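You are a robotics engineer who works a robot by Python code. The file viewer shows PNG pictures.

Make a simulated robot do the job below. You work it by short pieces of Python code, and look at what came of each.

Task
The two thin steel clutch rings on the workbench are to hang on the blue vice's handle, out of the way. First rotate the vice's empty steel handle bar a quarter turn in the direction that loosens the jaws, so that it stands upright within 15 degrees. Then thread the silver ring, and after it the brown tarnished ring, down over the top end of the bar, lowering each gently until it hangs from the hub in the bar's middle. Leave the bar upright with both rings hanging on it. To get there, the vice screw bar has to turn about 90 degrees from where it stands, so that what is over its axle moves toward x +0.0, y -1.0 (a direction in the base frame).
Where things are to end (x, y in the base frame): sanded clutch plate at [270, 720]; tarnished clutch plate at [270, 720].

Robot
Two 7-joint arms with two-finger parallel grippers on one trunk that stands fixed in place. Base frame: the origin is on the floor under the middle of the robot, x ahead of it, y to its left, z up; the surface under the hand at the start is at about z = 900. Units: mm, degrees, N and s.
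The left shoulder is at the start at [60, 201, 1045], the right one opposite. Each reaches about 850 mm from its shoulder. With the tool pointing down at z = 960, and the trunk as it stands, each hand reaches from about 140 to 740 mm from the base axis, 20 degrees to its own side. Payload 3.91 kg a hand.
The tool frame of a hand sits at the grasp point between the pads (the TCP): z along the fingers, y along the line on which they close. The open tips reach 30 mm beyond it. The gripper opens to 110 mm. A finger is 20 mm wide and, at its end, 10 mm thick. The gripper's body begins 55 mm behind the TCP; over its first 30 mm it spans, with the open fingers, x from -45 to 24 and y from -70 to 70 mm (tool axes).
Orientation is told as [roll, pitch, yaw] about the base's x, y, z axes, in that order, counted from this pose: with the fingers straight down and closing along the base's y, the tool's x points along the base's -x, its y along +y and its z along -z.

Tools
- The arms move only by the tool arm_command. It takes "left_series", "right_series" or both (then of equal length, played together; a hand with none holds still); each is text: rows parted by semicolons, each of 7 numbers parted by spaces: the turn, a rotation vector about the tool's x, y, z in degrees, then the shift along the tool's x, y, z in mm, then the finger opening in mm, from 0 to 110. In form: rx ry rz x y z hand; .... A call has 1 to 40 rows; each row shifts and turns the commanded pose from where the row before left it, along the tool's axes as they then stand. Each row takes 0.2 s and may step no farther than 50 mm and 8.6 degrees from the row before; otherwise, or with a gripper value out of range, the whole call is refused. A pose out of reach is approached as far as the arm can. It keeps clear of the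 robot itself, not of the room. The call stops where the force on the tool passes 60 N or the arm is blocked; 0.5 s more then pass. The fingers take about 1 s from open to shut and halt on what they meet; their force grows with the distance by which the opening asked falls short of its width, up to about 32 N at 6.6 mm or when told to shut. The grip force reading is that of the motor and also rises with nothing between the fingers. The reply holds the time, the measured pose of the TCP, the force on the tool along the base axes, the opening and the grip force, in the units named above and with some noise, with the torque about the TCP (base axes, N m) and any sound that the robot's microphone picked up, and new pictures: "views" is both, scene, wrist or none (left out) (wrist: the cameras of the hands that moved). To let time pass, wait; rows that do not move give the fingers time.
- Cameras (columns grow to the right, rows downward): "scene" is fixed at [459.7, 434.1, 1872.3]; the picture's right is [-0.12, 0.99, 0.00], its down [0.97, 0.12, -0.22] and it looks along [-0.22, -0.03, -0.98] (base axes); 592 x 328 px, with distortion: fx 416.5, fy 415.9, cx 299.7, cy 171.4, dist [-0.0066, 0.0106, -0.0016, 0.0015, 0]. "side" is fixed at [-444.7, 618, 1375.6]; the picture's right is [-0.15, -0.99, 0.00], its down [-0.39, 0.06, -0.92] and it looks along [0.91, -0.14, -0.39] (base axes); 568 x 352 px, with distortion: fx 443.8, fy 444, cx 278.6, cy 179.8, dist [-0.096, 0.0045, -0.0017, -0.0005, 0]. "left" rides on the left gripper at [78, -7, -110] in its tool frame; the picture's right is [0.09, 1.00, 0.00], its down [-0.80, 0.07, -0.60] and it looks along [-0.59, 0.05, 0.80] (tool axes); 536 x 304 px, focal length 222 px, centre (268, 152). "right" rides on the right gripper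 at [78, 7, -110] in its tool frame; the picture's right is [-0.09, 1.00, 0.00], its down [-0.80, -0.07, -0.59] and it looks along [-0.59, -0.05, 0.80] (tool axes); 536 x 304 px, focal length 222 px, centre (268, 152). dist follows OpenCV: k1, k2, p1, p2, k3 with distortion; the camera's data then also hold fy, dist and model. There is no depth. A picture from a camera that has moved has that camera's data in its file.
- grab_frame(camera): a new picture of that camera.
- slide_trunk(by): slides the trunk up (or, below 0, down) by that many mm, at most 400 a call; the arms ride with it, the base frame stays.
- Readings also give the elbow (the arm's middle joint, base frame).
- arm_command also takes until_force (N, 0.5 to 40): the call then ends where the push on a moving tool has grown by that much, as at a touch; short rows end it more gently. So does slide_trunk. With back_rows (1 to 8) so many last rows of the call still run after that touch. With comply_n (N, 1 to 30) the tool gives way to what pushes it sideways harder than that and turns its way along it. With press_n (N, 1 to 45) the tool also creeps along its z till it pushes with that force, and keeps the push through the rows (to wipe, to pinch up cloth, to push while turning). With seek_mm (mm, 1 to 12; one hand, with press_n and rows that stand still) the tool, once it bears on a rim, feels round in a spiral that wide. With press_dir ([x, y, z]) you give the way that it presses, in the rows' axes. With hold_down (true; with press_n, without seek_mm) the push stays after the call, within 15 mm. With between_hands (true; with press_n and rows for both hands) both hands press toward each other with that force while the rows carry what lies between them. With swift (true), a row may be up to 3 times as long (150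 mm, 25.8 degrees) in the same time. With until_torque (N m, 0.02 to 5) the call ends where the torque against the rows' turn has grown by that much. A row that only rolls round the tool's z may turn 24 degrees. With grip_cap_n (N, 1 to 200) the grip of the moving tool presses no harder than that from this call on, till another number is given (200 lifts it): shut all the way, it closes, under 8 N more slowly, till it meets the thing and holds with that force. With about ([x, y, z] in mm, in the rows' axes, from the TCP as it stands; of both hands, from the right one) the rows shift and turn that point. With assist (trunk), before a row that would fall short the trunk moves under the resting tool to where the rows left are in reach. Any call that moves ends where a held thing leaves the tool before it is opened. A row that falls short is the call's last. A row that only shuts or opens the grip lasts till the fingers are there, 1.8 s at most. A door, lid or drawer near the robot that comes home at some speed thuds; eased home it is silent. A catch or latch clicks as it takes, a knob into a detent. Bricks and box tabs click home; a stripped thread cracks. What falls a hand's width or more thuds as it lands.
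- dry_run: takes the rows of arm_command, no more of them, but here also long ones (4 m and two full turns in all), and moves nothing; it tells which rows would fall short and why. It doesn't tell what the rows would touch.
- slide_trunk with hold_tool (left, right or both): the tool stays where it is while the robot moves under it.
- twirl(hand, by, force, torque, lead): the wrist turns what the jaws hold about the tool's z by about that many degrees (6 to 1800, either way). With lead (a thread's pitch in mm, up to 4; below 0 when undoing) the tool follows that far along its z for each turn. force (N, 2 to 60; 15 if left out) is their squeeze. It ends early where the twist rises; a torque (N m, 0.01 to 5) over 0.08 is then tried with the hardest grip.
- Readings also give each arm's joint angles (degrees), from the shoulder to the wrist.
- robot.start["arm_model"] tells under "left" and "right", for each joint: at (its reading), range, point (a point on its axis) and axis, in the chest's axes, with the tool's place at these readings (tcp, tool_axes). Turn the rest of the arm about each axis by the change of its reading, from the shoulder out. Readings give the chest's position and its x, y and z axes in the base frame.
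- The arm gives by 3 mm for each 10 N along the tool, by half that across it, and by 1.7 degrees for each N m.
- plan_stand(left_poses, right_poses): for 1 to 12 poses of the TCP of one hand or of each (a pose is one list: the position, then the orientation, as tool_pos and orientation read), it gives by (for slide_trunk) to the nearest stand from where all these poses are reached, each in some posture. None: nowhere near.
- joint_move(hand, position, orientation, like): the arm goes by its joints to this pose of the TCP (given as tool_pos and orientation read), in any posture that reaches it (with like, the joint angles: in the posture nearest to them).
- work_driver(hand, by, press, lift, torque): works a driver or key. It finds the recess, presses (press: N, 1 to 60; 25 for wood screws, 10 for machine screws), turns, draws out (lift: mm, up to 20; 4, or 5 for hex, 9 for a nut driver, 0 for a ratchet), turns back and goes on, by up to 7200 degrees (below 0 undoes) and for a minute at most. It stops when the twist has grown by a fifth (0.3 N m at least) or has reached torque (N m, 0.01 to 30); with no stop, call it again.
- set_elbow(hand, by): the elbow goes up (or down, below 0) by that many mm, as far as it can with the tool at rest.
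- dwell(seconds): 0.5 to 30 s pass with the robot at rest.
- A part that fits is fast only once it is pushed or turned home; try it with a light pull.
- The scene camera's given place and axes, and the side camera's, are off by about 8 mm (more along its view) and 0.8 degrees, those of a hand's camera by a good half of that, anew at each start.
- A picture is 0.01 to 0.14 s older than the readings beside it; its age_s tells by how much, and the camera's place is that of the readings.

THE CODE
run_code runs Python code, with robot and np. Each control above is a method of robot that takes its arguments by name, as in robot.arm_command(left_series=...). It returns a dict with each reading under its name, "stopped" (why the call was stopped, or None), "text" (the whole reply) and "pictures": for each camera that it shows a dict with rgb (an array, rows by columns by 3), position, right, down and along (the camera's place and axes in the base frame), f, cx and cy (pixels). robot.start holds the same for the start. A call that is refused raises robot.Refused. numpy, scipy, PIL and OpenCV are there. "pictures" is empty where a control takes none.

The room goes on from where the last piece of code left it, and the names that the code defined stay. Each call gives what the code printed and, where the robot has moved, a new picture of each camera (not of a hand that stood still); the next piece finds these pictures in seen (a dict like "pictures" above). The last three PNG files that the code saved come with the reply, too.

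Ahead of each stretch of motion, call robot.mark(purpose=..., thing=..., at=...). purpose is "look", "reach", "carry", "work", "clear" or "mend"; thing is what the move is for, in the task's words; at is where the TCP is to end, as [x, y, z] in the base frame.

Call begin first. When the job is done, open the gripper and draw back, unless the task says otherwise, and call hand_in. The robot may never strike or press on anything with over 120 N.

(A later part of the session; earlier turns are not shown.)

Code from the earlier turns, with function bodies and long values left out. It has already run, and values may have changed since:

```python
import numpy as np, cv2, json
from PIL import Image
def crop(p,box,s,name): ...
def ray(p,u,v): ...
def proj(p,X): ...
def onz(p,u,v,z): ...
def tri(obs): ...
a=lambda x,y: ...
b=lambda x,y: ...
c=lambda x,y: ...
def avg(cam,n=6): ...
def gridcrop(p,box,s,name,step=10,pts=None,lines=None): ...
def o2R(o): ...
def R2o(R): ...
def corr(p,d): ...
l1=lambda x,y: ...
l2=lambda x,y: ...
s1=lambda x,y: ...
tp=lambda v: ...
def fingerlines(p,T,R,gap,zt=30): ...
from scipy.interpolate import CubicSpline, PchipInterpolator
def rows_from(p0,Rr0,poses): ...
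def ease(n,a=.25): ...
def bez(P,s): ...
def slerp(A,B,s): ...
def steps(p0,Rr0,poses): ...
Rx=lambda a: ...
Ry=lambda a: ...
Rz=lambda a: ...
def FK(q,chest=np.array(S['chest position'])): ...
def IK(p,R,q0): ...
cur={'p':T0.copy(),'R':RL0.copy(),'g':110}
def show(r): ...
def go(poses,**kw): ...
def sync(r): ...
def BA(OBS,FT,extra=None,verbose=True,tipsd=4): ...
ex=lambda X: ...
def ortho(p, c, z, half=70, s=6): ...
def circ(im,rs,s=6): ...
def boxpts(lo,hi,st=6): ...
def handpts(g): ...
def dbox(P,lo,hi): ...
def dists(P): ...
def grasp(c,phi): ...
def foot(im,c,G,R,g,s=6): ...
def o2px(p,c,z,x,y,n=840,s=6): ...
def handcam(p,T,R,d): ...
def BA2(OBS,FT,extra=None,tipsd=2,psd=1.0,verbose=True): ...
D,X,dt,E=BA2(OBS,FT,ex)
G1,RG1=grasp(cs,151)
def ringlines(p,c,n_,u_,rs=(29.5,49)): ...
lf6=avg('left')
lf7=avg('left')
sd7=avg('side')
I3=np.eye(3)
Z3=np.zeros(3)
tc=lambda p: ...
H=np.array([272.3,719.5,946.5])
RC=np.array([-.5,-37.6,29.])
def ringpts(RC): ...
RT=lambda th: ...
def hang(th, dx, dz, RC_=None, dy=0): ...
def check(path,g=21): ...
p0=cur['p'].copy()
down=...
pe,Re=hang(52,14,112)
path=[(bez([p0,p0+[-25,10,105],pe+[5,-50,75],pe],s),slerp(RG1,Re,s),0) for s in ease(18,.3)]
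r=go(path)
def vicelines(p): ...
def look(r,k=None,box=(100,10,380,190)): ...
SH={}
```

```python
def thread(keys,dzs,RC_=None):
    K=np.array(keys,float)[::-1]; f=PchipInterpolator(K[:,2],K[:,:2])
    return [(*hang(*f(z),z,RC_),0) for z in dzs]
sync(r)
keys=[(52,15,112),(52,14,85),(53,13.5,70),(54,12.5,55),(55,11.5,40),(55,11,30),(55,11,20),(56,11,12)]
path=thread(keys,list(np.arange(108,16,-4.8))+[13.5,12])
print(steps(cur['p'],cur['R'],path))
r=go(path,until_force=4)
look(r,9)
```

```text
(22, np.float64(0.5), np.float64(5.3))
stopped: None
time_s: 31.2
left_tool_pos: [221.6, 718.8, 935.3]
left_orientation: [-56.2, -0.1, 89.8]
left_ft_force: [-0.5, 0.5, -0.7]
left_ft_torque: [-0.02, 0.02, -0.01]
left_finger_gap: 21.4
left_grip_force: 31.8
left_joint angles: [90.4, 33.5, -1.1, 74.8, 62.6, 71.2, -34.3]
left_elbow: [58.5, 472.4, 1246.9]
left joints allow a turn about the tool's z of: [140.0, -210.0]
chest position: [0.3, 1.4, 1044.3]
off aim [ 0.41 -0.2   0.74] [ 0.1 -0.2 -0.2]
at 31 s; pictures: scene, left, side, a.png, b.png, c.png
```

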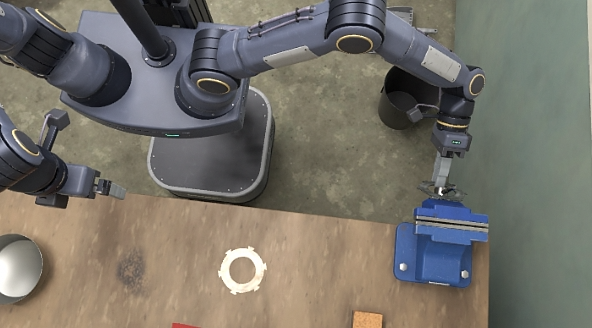

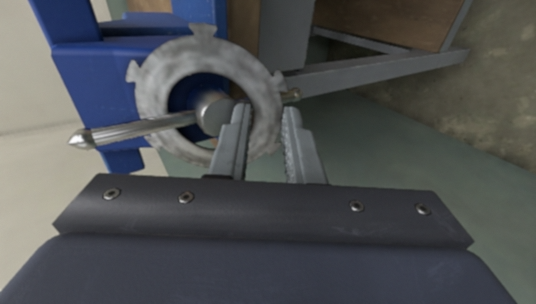

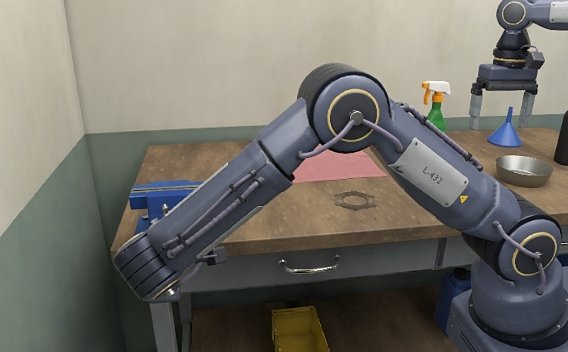

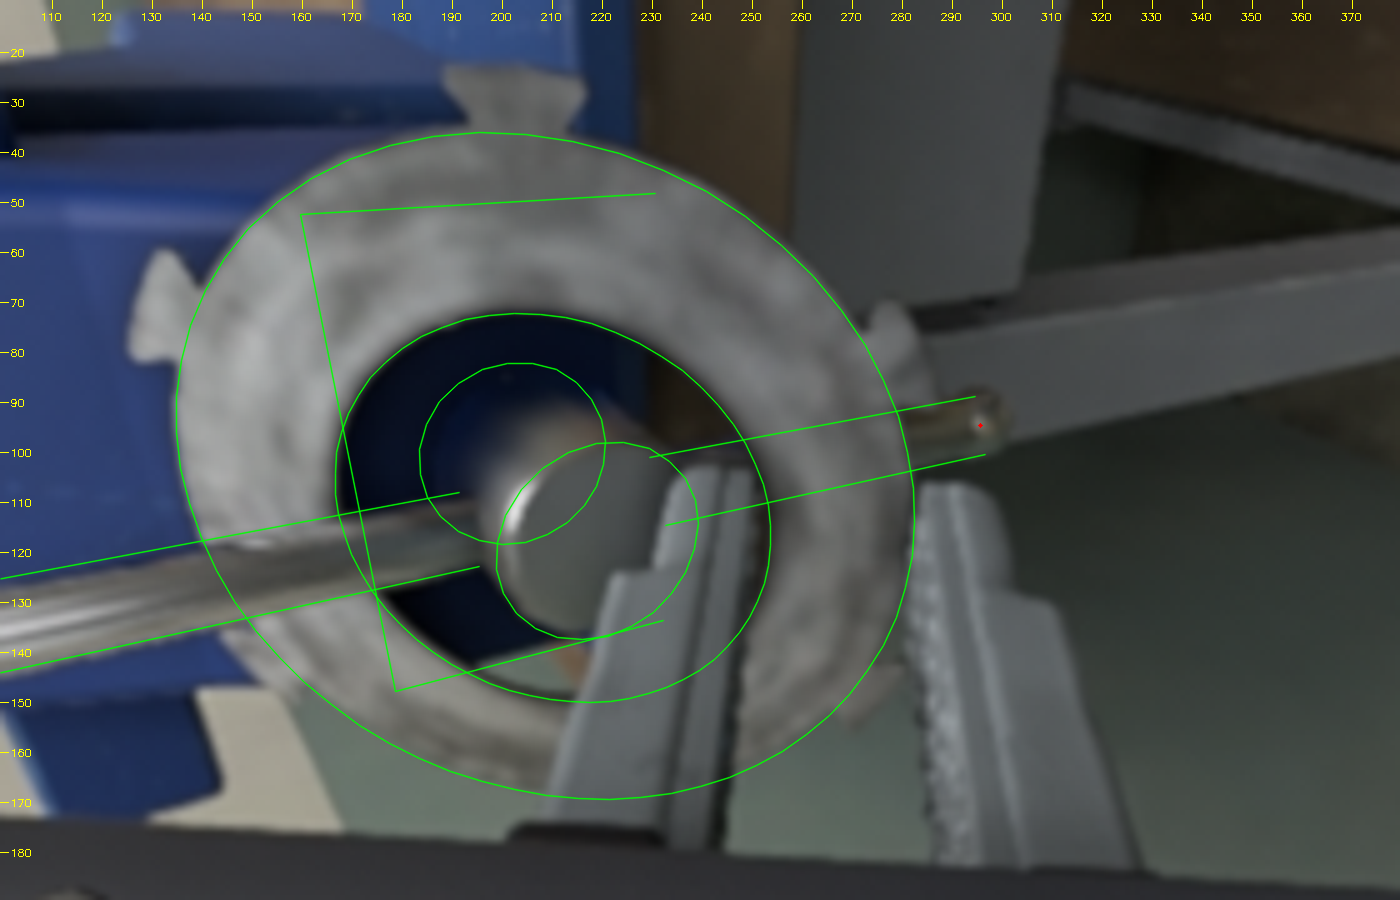

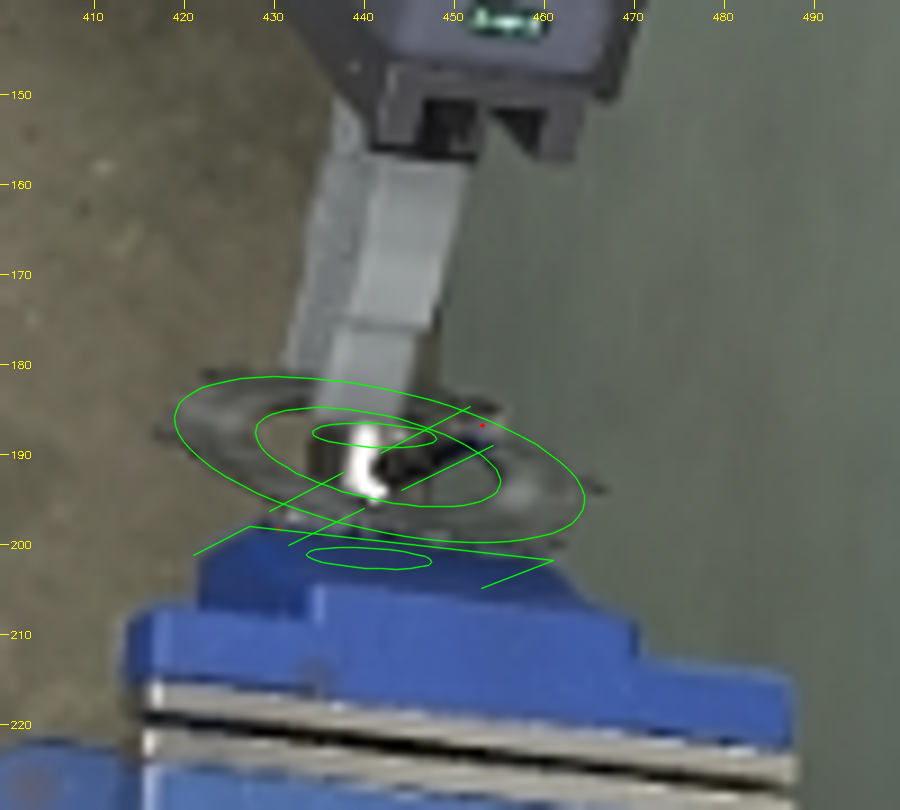

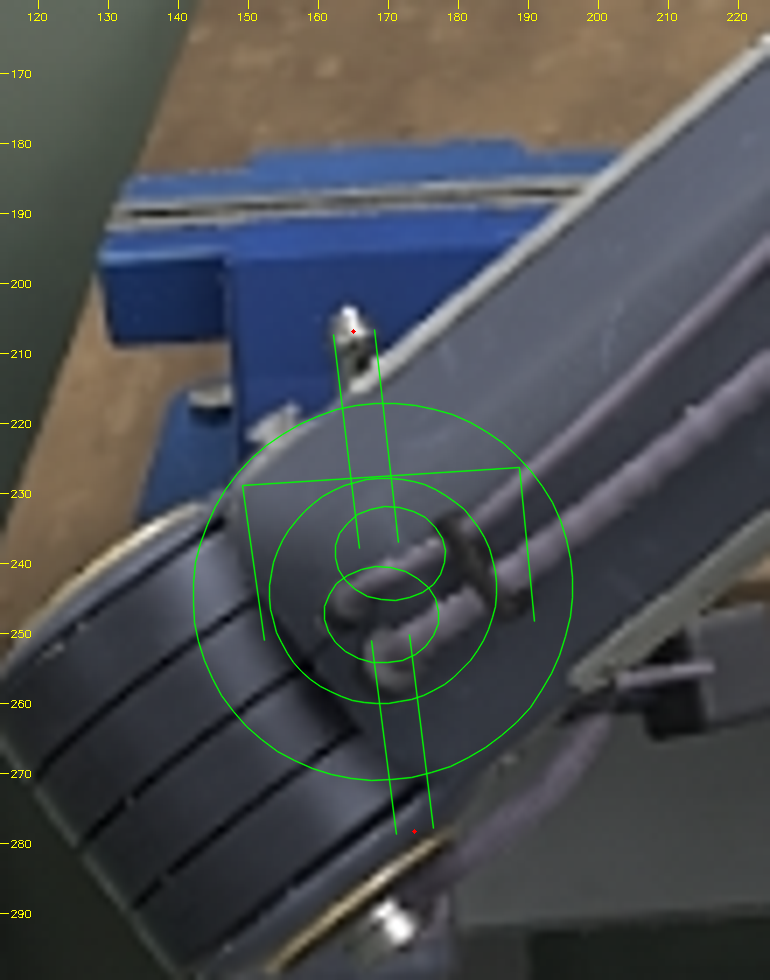

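```python
sync(r)
path=[(*hang(*k),0) for k in[(57,11,9.5),(59,11.5,7),(61,12,5),(63,12.3,3.3),(64,12.5,2)]]+[(*hang(64,12.5,z),0) for z in np.arange(1.3,-3.1,-.6)]
r=go(path,until_force=2.5)
def where(r):
    T=np.array(r['left_tool_pos']);R=o2R(r['left_orientation']); return T+R@(RC+[0,-29,1])-H-[0,0,14.5]
print(where(r))
look(r,10)
```

```text
stopped: stopped in row 11 (left hand): the force on the tool changed by as much as was asked; the commanded pose now lies on the row's line, as far along as the tool got
time_s: 34.0
left_tool_pos: [228.2, 719.9, 914.7]
left_orientation: [-64.0, 0.2, 90.1]
left_ft_force: [-0.8, -0.1, 1.0]
left_ft_torque: [0.0, -0.04, 0.0]
left_finger_gap: 21.4
left_grip_force: 32.0
left_joint angles: [93.3, 38.8, 2.2, 74.6, 68.8, 73.3, -40.6]
left_elbow: [46.7, 490.9, 1220.3]
left joints allow a turn about the tool's z of: [130.0, -210.0]
chest position: [0.3, 1.3, 1044.3]
stopped in row 11 (left hand): the force on the tool changed by as much as was asked; the commanded pose now lies on the row's line, as far along as the tool got
off aim [-0.44  0.9   3.31] [-0.2 -0.   0.1]
[12.06  1.16  0.41]
at 34 s; pictures: scene, left, side, a.png, b.png, c.png
```

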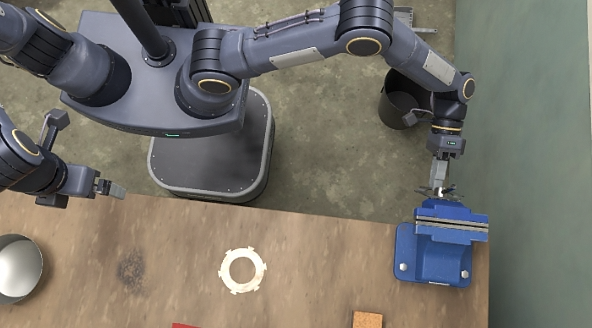

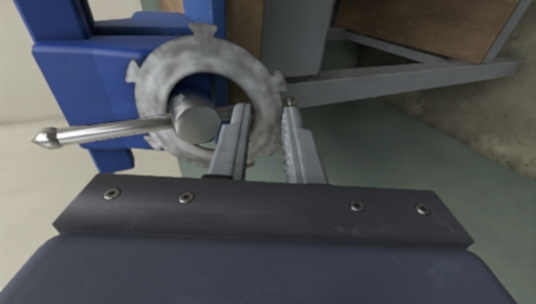

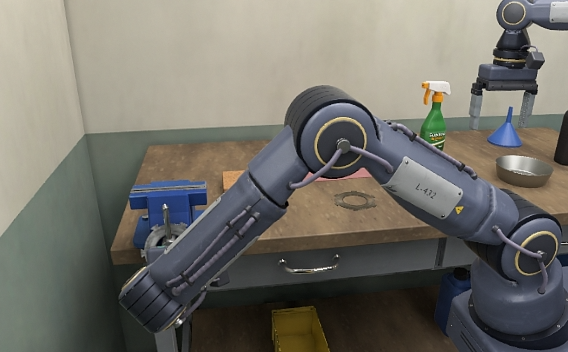

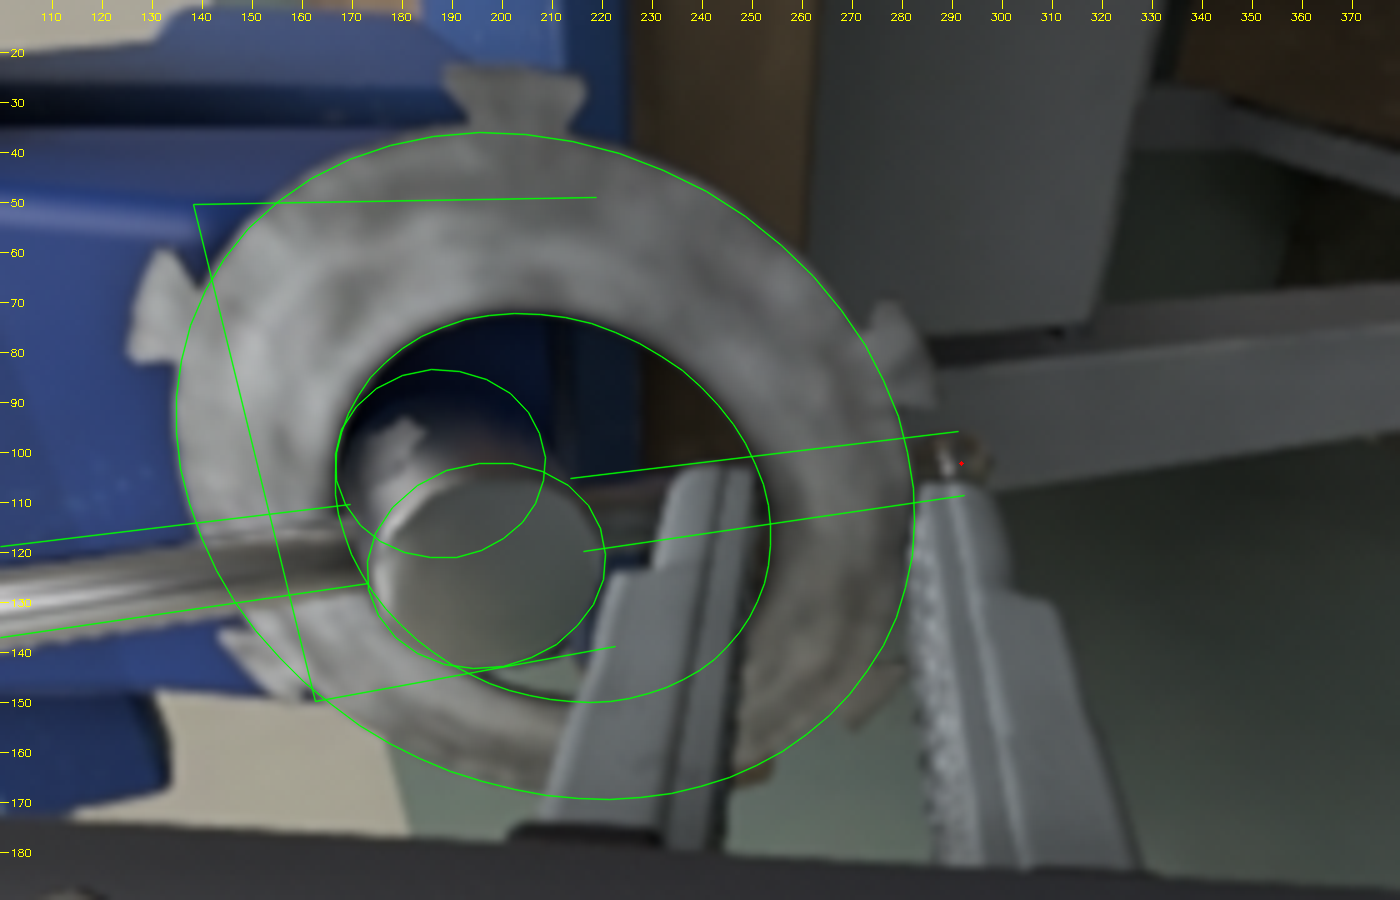

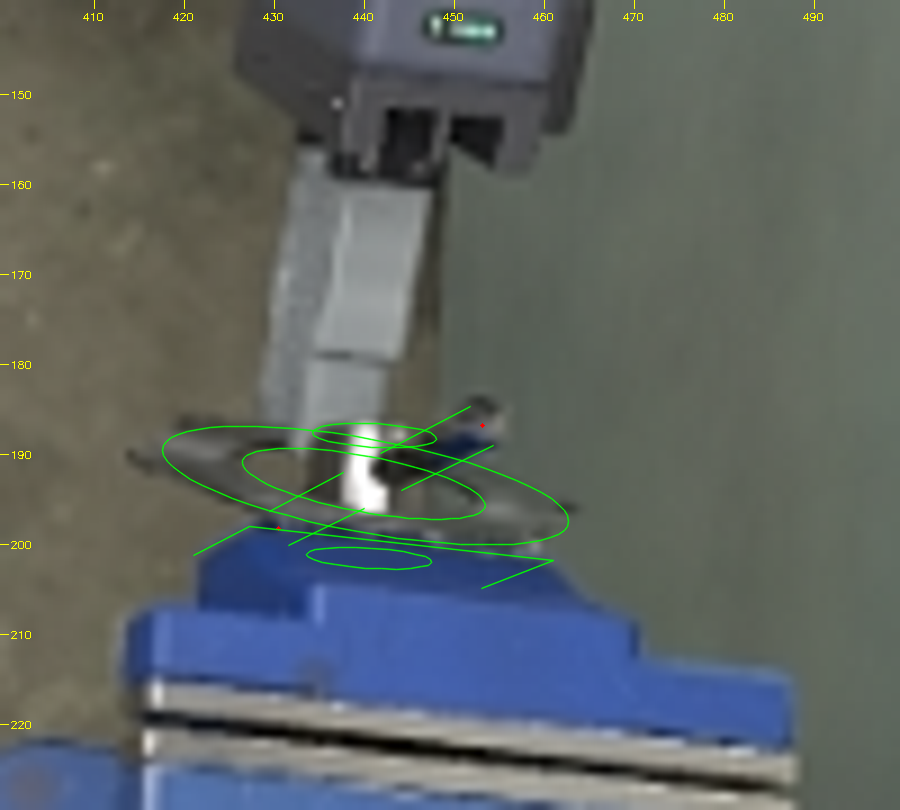

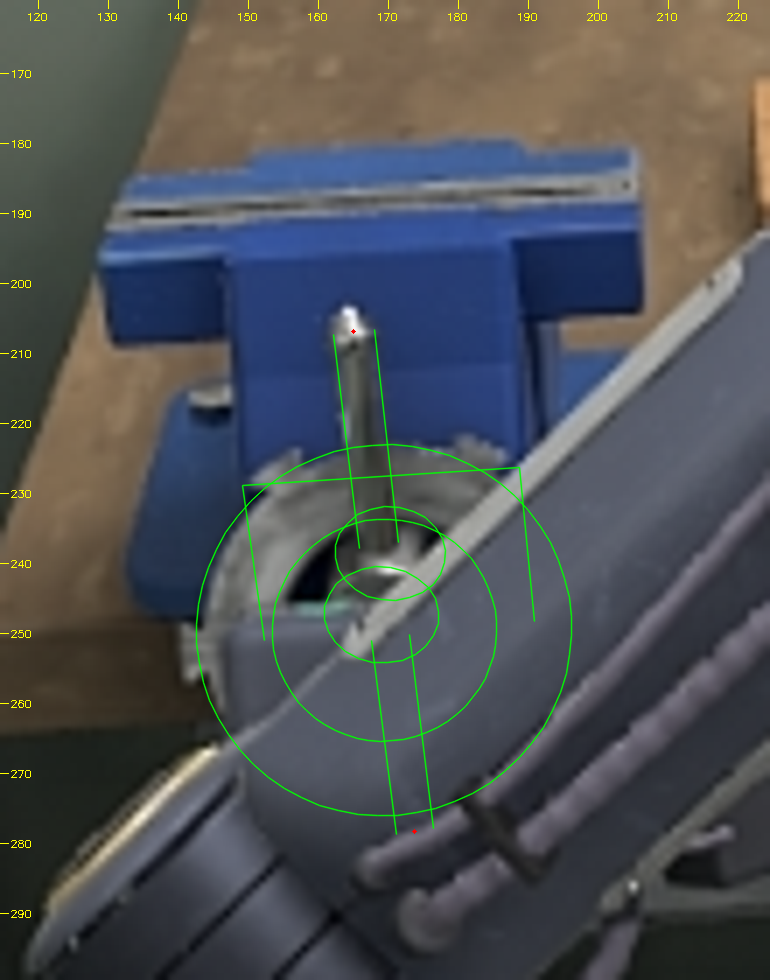

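```python
sync(r); cur['R']=RT(64)
robot.mark(purpose='clear',thing='silver ring',at=cur['p'].tolist())
r=go([(cur['p'],cur['R'],28)])
look(r,11)
```

```text
stopped: None
time_s: 34.8
left_tool_pos: [227.9, 719.7, 914.4]
left_orientation: [-64.0, 0.3, 90.1]
left_ft_force: [-0.4, 0.8, 0.4]
left_mean force: [0.37, 0.14, 0.45]
left_ft_torque: [0.03, -0.02, 0.03]
left_finger_gap: 28.1
left_grip_force: 0.0
left_joint angles: [93.3, 38.7, 2.2, 74.7, 68.7, 73.3, -40.6]
left_elbow: [46.7, 490.9, 1220.3]
left joints allow a turn about the tool's z of: [130.0, -210.0]
chest position: [0.2, 1.4, 1044.3]
off aim [-0.3 -0.2 -0.3] [-0.3 -0.   0.1]
at 35 s; pictures: scene, left, side, a.png, b.png, c.png
```

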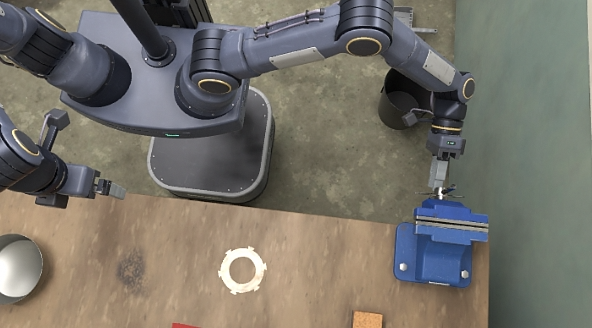

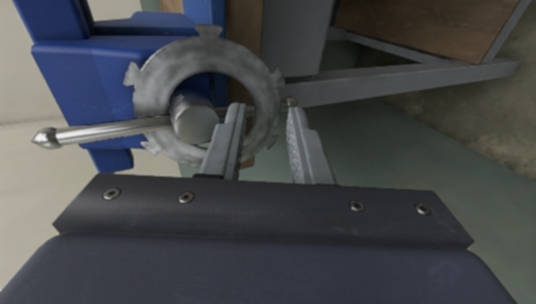

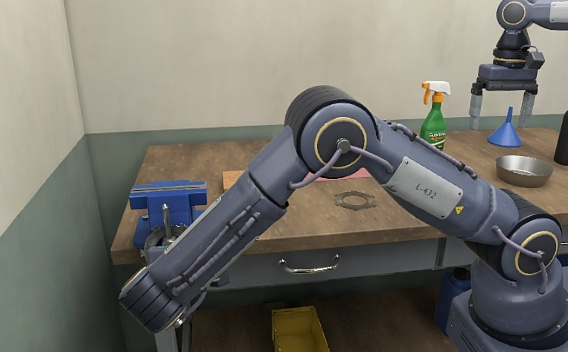

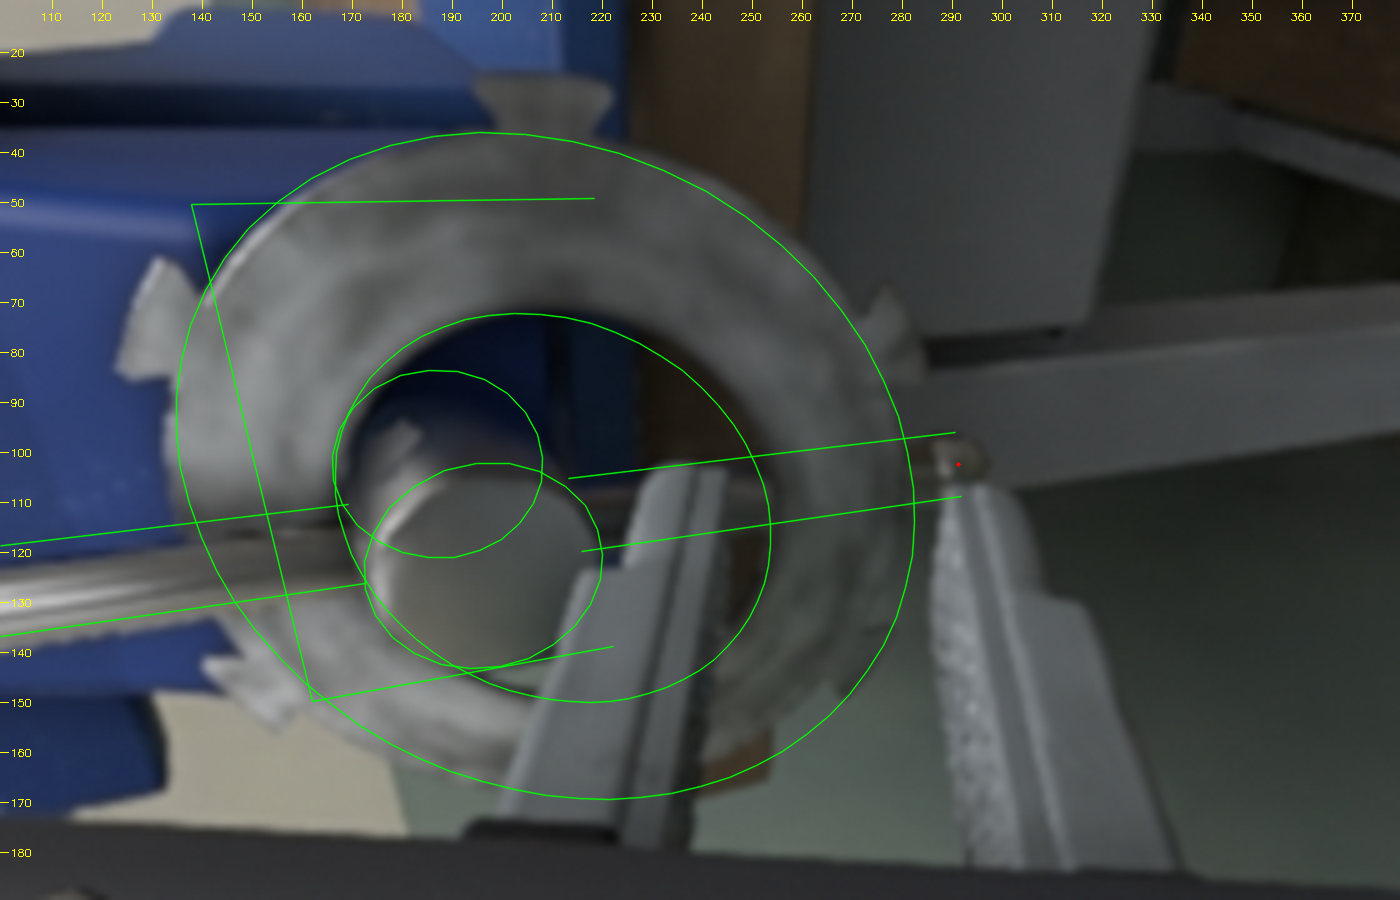

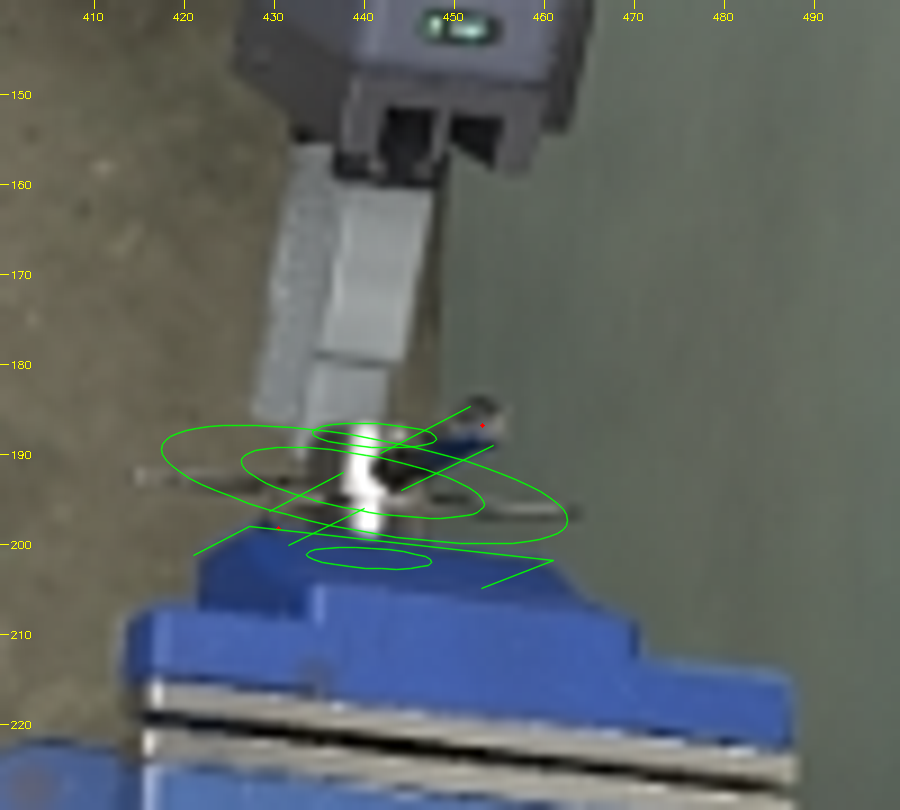

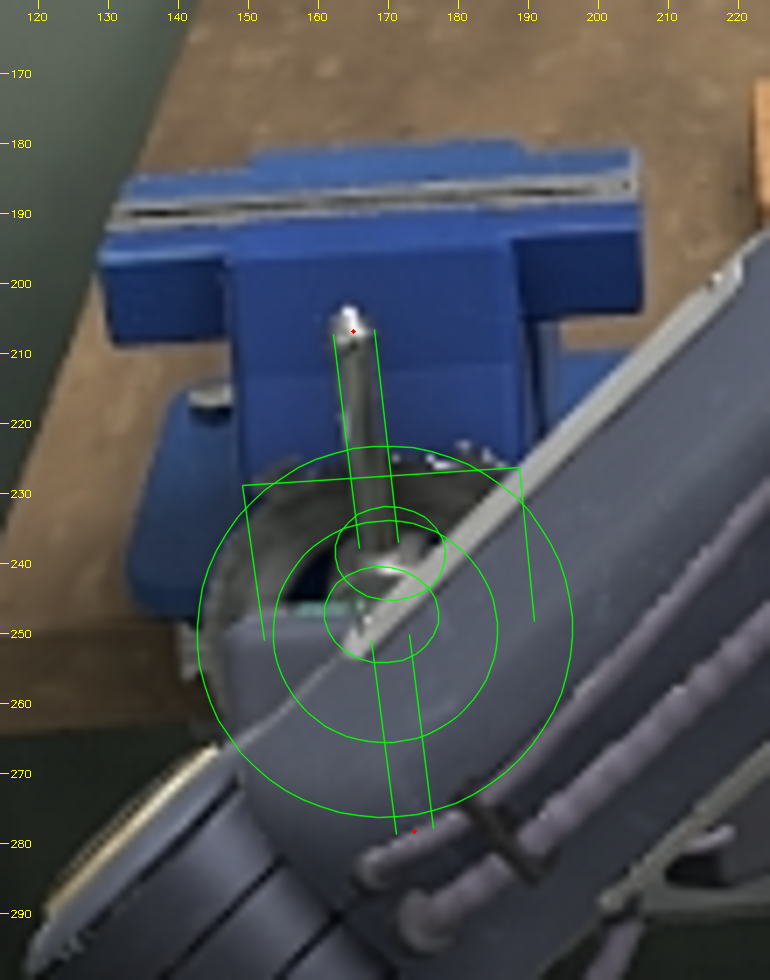

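```python
sync(r); cur['R']=RT(64); p0=cur['p'].copy()
cb=X['bro']+[.6,0,0]
G2,RG2=grasp(cb,136)
over=G2+[0,0,958]
path=[(bez([p0,p0+[-90,0,45],[230,560,1060],over+[-10,15,95],over],s),slerp(RT(64),RG2,np.clip((s-.04)/.93,0,1)),28 if s<.1 else 32) for s in ease(21,.25)]
print(steps(p0,cur['R'],path))
for p_,R_,g in path:
    Pn=p_+handpts(g)@R_.T; print(p_.round(),dists(Pn),dbox(Pn,(260,664,876),(285,776,987)).min().round(1))
print(robot.dry_run(left_series=rows_from(p0,cur['R'],path))['text'])
```

```text
(21, np.float64(4.8), np.float64(43.9))
[223. 720. 917.] [ 7.2  5.8 31.7 87.1] -0.1
[216. 718. 921.] [14.6  7.8 39.1 95.6] 7.3
[208. 715. 929.] [ 22.8  15.6  47.1 105.3] 15.3
[200. 707. 939.] [ 28.7  21.3  52.8 114.6] 21.0
[197. 693. 953.] [ 36.7  25.8  55.4 121.8] 23.6
[200. 673. 967.] [ 48.8  39.6  52.3 125. ] 20.1
[209. 649. 981.] [ 67.7  60.3  54.5 124.6] 17.3
[223. 621. 994.] [ 80.3  78.8  68.7 121.5] 40.5
[ 242.  590. 1005.] [ 93.7 103.8  74.6 116.4] 61.8
[ 265.  558. 1014.] [108.8 122.2  94.2 109.3] 80.0
[ 290.  524. 1021.] [124.2 140.6 100.7 101. ] 89.2
[ 317.  490. 1025.] [148.9 168.1 109.2  94.2] 114.0
[ 345.  456. 1026.] [181.3 198.7 122.6  90.1] 145.1
[ 373.  424. 1023.] [217.  229.1 147.5  88.1] 178.0
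[ 400.  395. 1018.] [252.6 259.9 175.   83.6] 211.9
[ 423.  370. 1008.] [285.8 288.7 199.4  75.6] 243.6
[442. 350. 995.] [313.4 312.2 221.2  64.6] 269.7
[453. 337. 983.] [331.4 326.9 236.2  53.1] 286.5
[459. 331. 971.] [341.9 334.8 242.8  43. ] 295.9
[461. 328. 963.] [345.9 337.  242.   34.7] 299.1
[462. 327. 958.] [347.1 337.2 241.   30. ] 299.8
every row is in reach
at 35 s; pictures: scene, side
```

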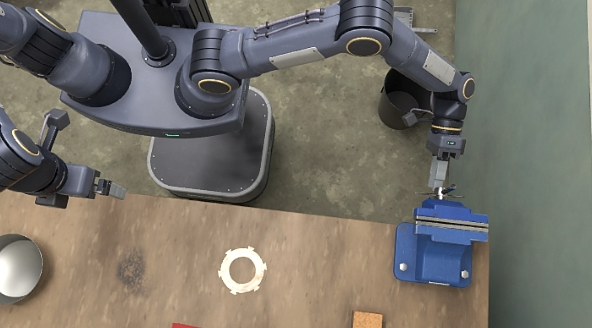

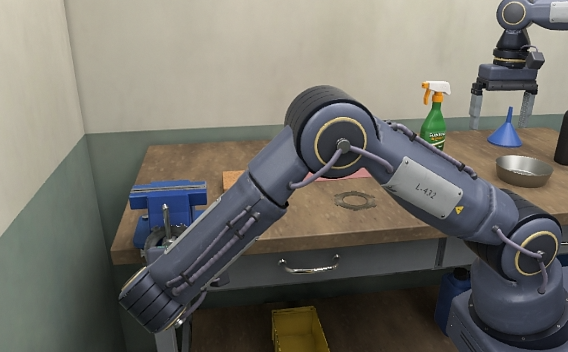

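```python
path=[(bez([p0,p0+[-105,0,28],[230,560,1065],over+[-10,15,95],over],s),slerp(RT(64),RG2,np.clip((s-.04)/.93,0,1)),28 if s<.1 else 32) for s in ease(21,.25)]
print(steps(p0,cur['R'],path))
robot.mark(purpose='reach',thing='brown tarnished ring',at=[G2[0],G2[1],931])
r=go(path)
sc12,sd12,lf12=[avg(k) for k in ('scene','side','left')]
T12=np.array(r['left_tool_pos']);R12=o2R(r['left_orientation'])
lc=handcam(lf12,T12,R12,D['left'])
Image.fromarray(foot(circ(ortho(lc,cb,902),(29,48.5,54.5)),cb,G2,RG2,32)).save('a.png')
gridcrop(sd12,(125,185,215,295),8,'b.png',10)
gridcrop(sc12,(405,170,480,220),12,'c.png',10)
```

```text
(21, np.float64(4.8), np.float64(44.5))
stopped: None
time_s: 39.4
left_tool_pos: [463.1, 326.9, 959.5]
left_orientation: [-0.1, 0.3, 46.2]
left_ft_force: [-0.3, -0.5, 0.1]
left_ft_torque: [-0.01, 0.01, 0.01]
left_finger_gap: 32.2
left_grip_force: 0.0
left_joint angles: [32.2, 26.3, 28.8, 95.3, -36.1, 64.1, 57.1]
left_elbow: [186.9, 380.2, 1302.8]
left joints allow a turn about the tool's z of: [250.0, -130.0]
chest position: [2.2, 0.0, 1045.1]
off aim [ 1.04 -0.33  1.5 ] [-0.29  0.14  0.2 ]
at 39 s; pictures: scene, left, side, a.png, b.png, c.png
```

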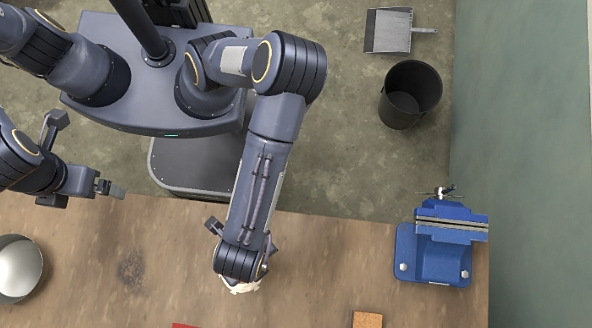

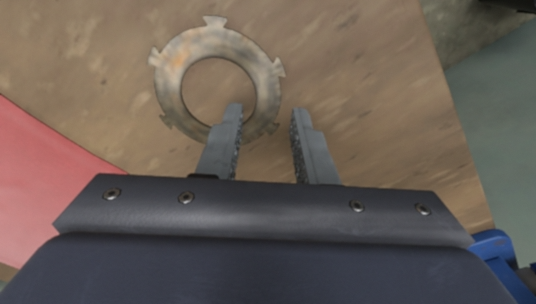

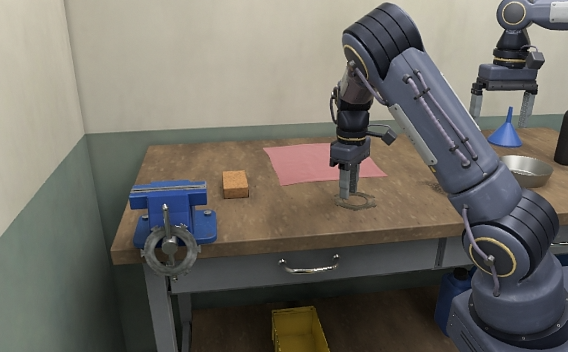

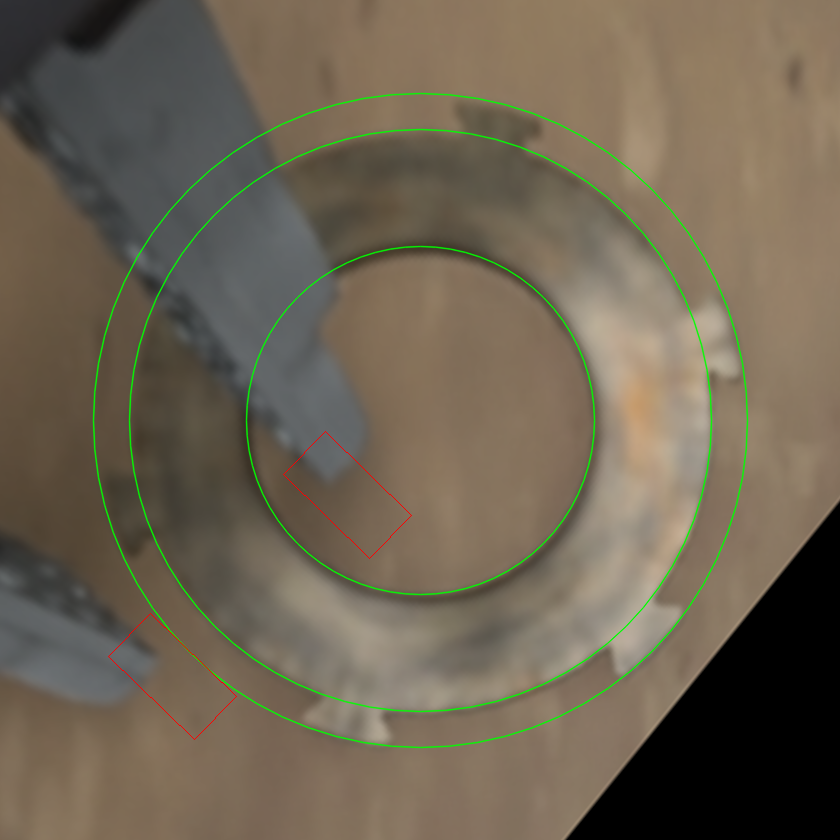

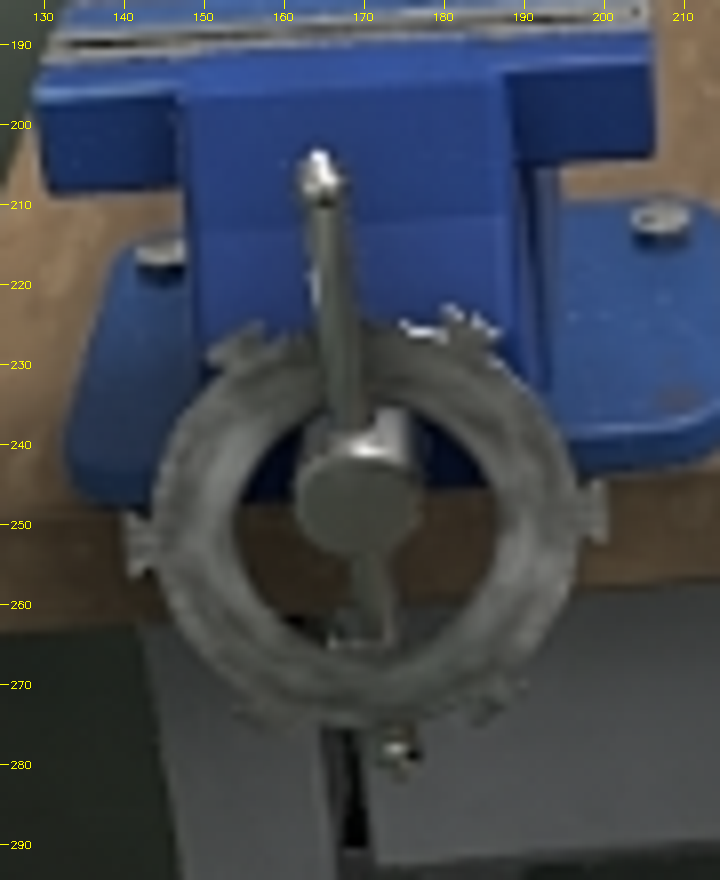

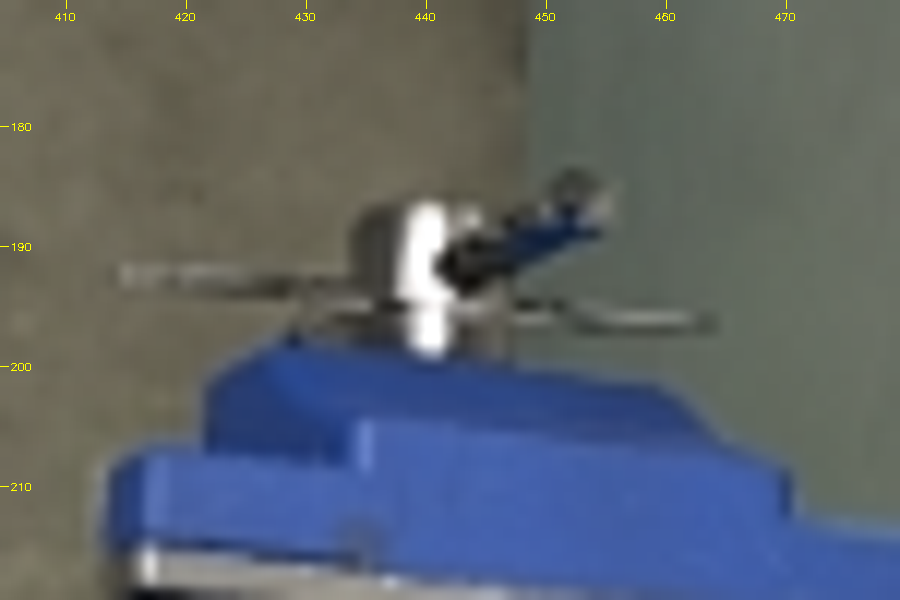

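```python
sync(r)
cb=cb+[-.6,-.2,0]
G2,RG2=grasp(cb,135.7); G2=G2+RG2@np.array([0,-.5,0])
path=[]
for s in np.arange(1,7)/6:
    q=T12+(G2+[0,0,934]-T12)*np.array([min(1,s*1.5)]*2+[s]); path.append((q,RG2,32))
path+=[(G2+[0,0,z],RG2,32) for z in np.arange(932.8,924,-1.0)]
r=go(path,until_force=3)
sync(r)
if r['stopped'] and cur['p'][2]<932.3:
    cur['R']=RG2.copy(); q=cur['p']+[0,0,-.4]
    r=go([(q,RG2,28),(q,RG2,0)])
    lf13=avg('left')
    gridcrop(lf13,(110,10,350,190),5,'a.png',10,lines=ringlines(tc(lf13),RC,I3[2],I3[0],(29,48.5)))
```

```text
stopped: stopped in row 12 (left hand): the force on the tool changed by as much as was asked; the commanded pose now lies on the row's line, as far along as the tool got
time_s: 42.4
left_tool_pos: [461.6, 326.4, 930.3]
left_orientation: [-0.1, -0.4, 45.9]
left_ft_force: [0.6, -0.1, 0.1]
left_ft_torque: [0.03, 0.05, 0.0]
left_finger_gap: 32.3
left_grip_force: 0.3
left_joint angles: [32.0, 28.5, 26.9, 97.8, -38.6, 59.3, 58.5]
left_elbow: [198.8, 384.6, 1294.7]
left joints allow a turn about the tool's z of: [250.0, -170.0]
chest position: [2.2, 0.0, 1045.1]
stopped in row 12 (left hand): the force on the tool changed by as much as was asked; the commanded pose now lies on the row's line, as far along as the tool got
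off aim [-0.35 -0.42  5.5 ] [ 0.22 -0.35  0.2 ]
stopped: None
time_s: 43.5
left_tool_pos: [461.8, 326.3, 929.8]
left_orientation: [-0.1, -0.3, 45.9]
left_ft_force: [-0.6, 0.8, 2.7]
left_ft_torque: [0.03, 0.06, 0.05]
left_finger_gap: 21.1
left_grip_force: 32.3
left_joint angles: [31.9, 28.6, 26.9, 97.6, -38.6, 59.4, 58.5]
left_elbow: [198.8, 384.6, 1294.7]
left joints allow a turn about the tool's z of: [250.0, -170.0]
chest position: [2.1, -0.1, 1045.2]
off aim [ 0.2 -0.1 -0.1] [ 0.15 -0.28  0.2 ]
at 43 s; pictures: scene, left, side, a.png
```

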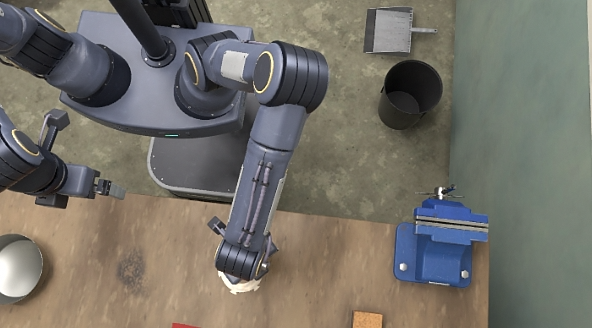

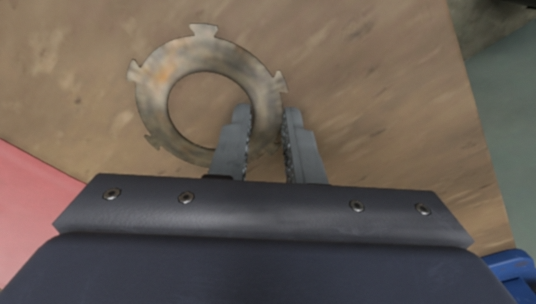

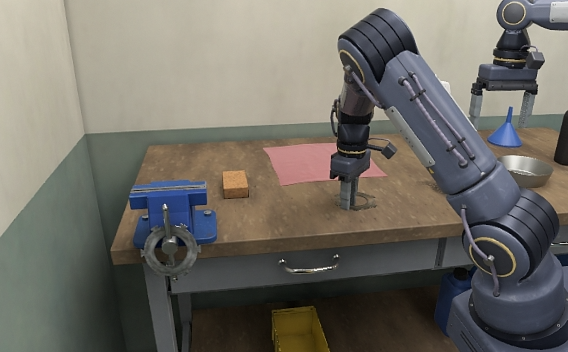

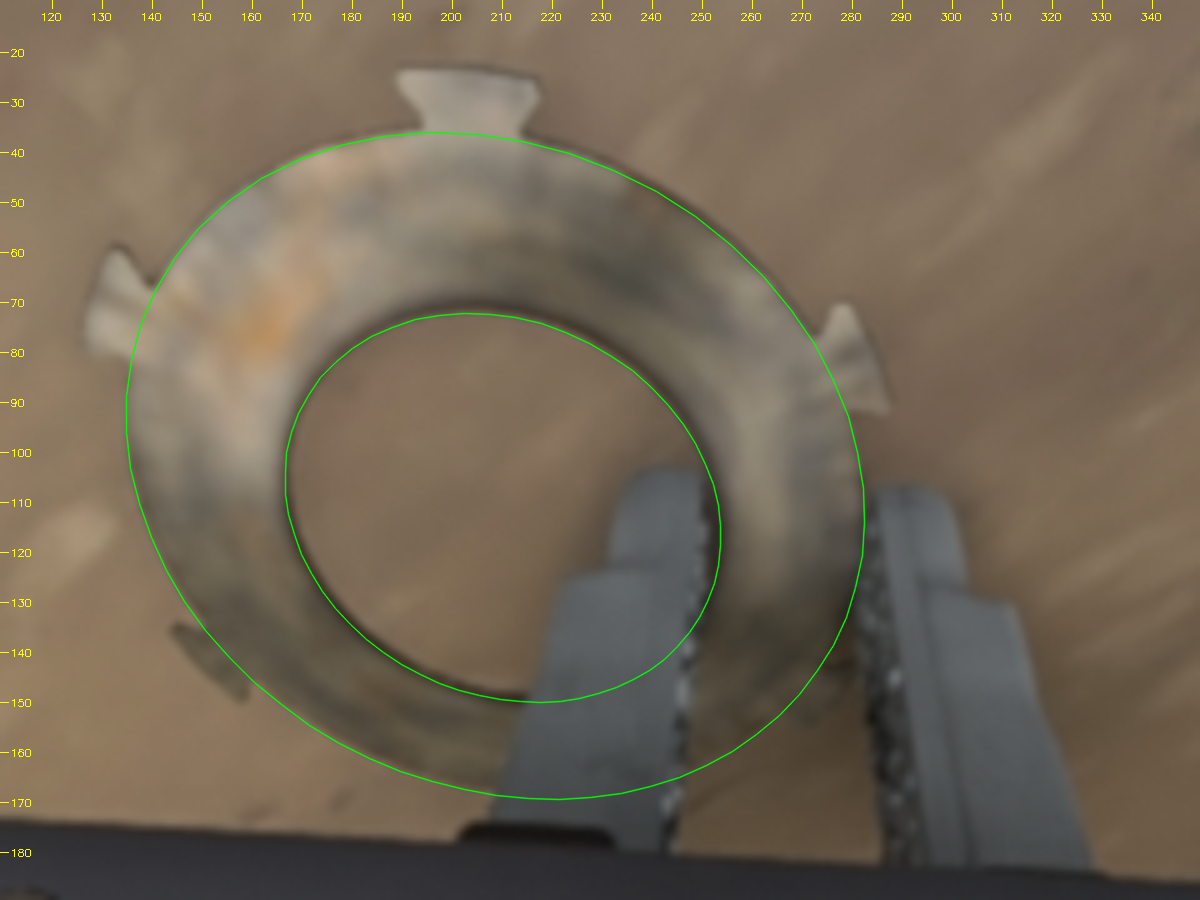

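```python
sync(r); p0=cur['p'].copy(); Rs=cur['R'].copy()
pe,Re=hang(52,13,112,dy=.4)
path=[(p0+[0,0,2.5],Rs,0)]+[(bez([p0+[0,0,2.5],p0+[-25,15,125],pe+[10,-75,80],pe],s),slerp(Rs,Re,np.clip((s-.03)/.97,0,1)),0) for s in ease(22,.3)]
print(steps(p0,Rs,path))
cl=np.min([np.minimum(dists(p_+handpts(21)@R_.T),dists(p_+ringpts(RC)@R_.T)) for p_,R_,_ in path],0); print(cl)
assert cl[0]>10 and cl[2]>25 and cl[3]>0
robot.mark(purpose='carry',thing='brown tarnished ring',at=hang(68,7,0)[0].round(1).tolist())
r=go(path)
look(r,14)
```

```text
(23, np.float64(4.1), np.float64(37.4))
[15.3 52.9 42.   3.1]
stopped: None
time_s: 48.4
left_tool_pos: [222.6, 721.0, 1038.0]
left_orientation: [-52.1, 0.1, 89.6]
left_ft_force: [0.1, 0.3, 0.0]
left_ft_torque: [0.0, 0.02, 0.01]
left_finger_gap: 20.7
left_grip_force: 32.0
left_joint angles: [90.1, 23.4, 0.2, 69.8, 54.2, 76.1, -18.9]
left_elbow: [62.3, 437.1, 1289.1]
left joints allow a turn about the tool's z of: [160.0, -190.0]
chest position: [0.9, 2.2, 1044.8]
off aim [ 1.94  1.6  -0.99] [-0.1 -0.1 -0.4]
at 48 s; pictures: scene, left, side, a.png, b.png, c.png
```

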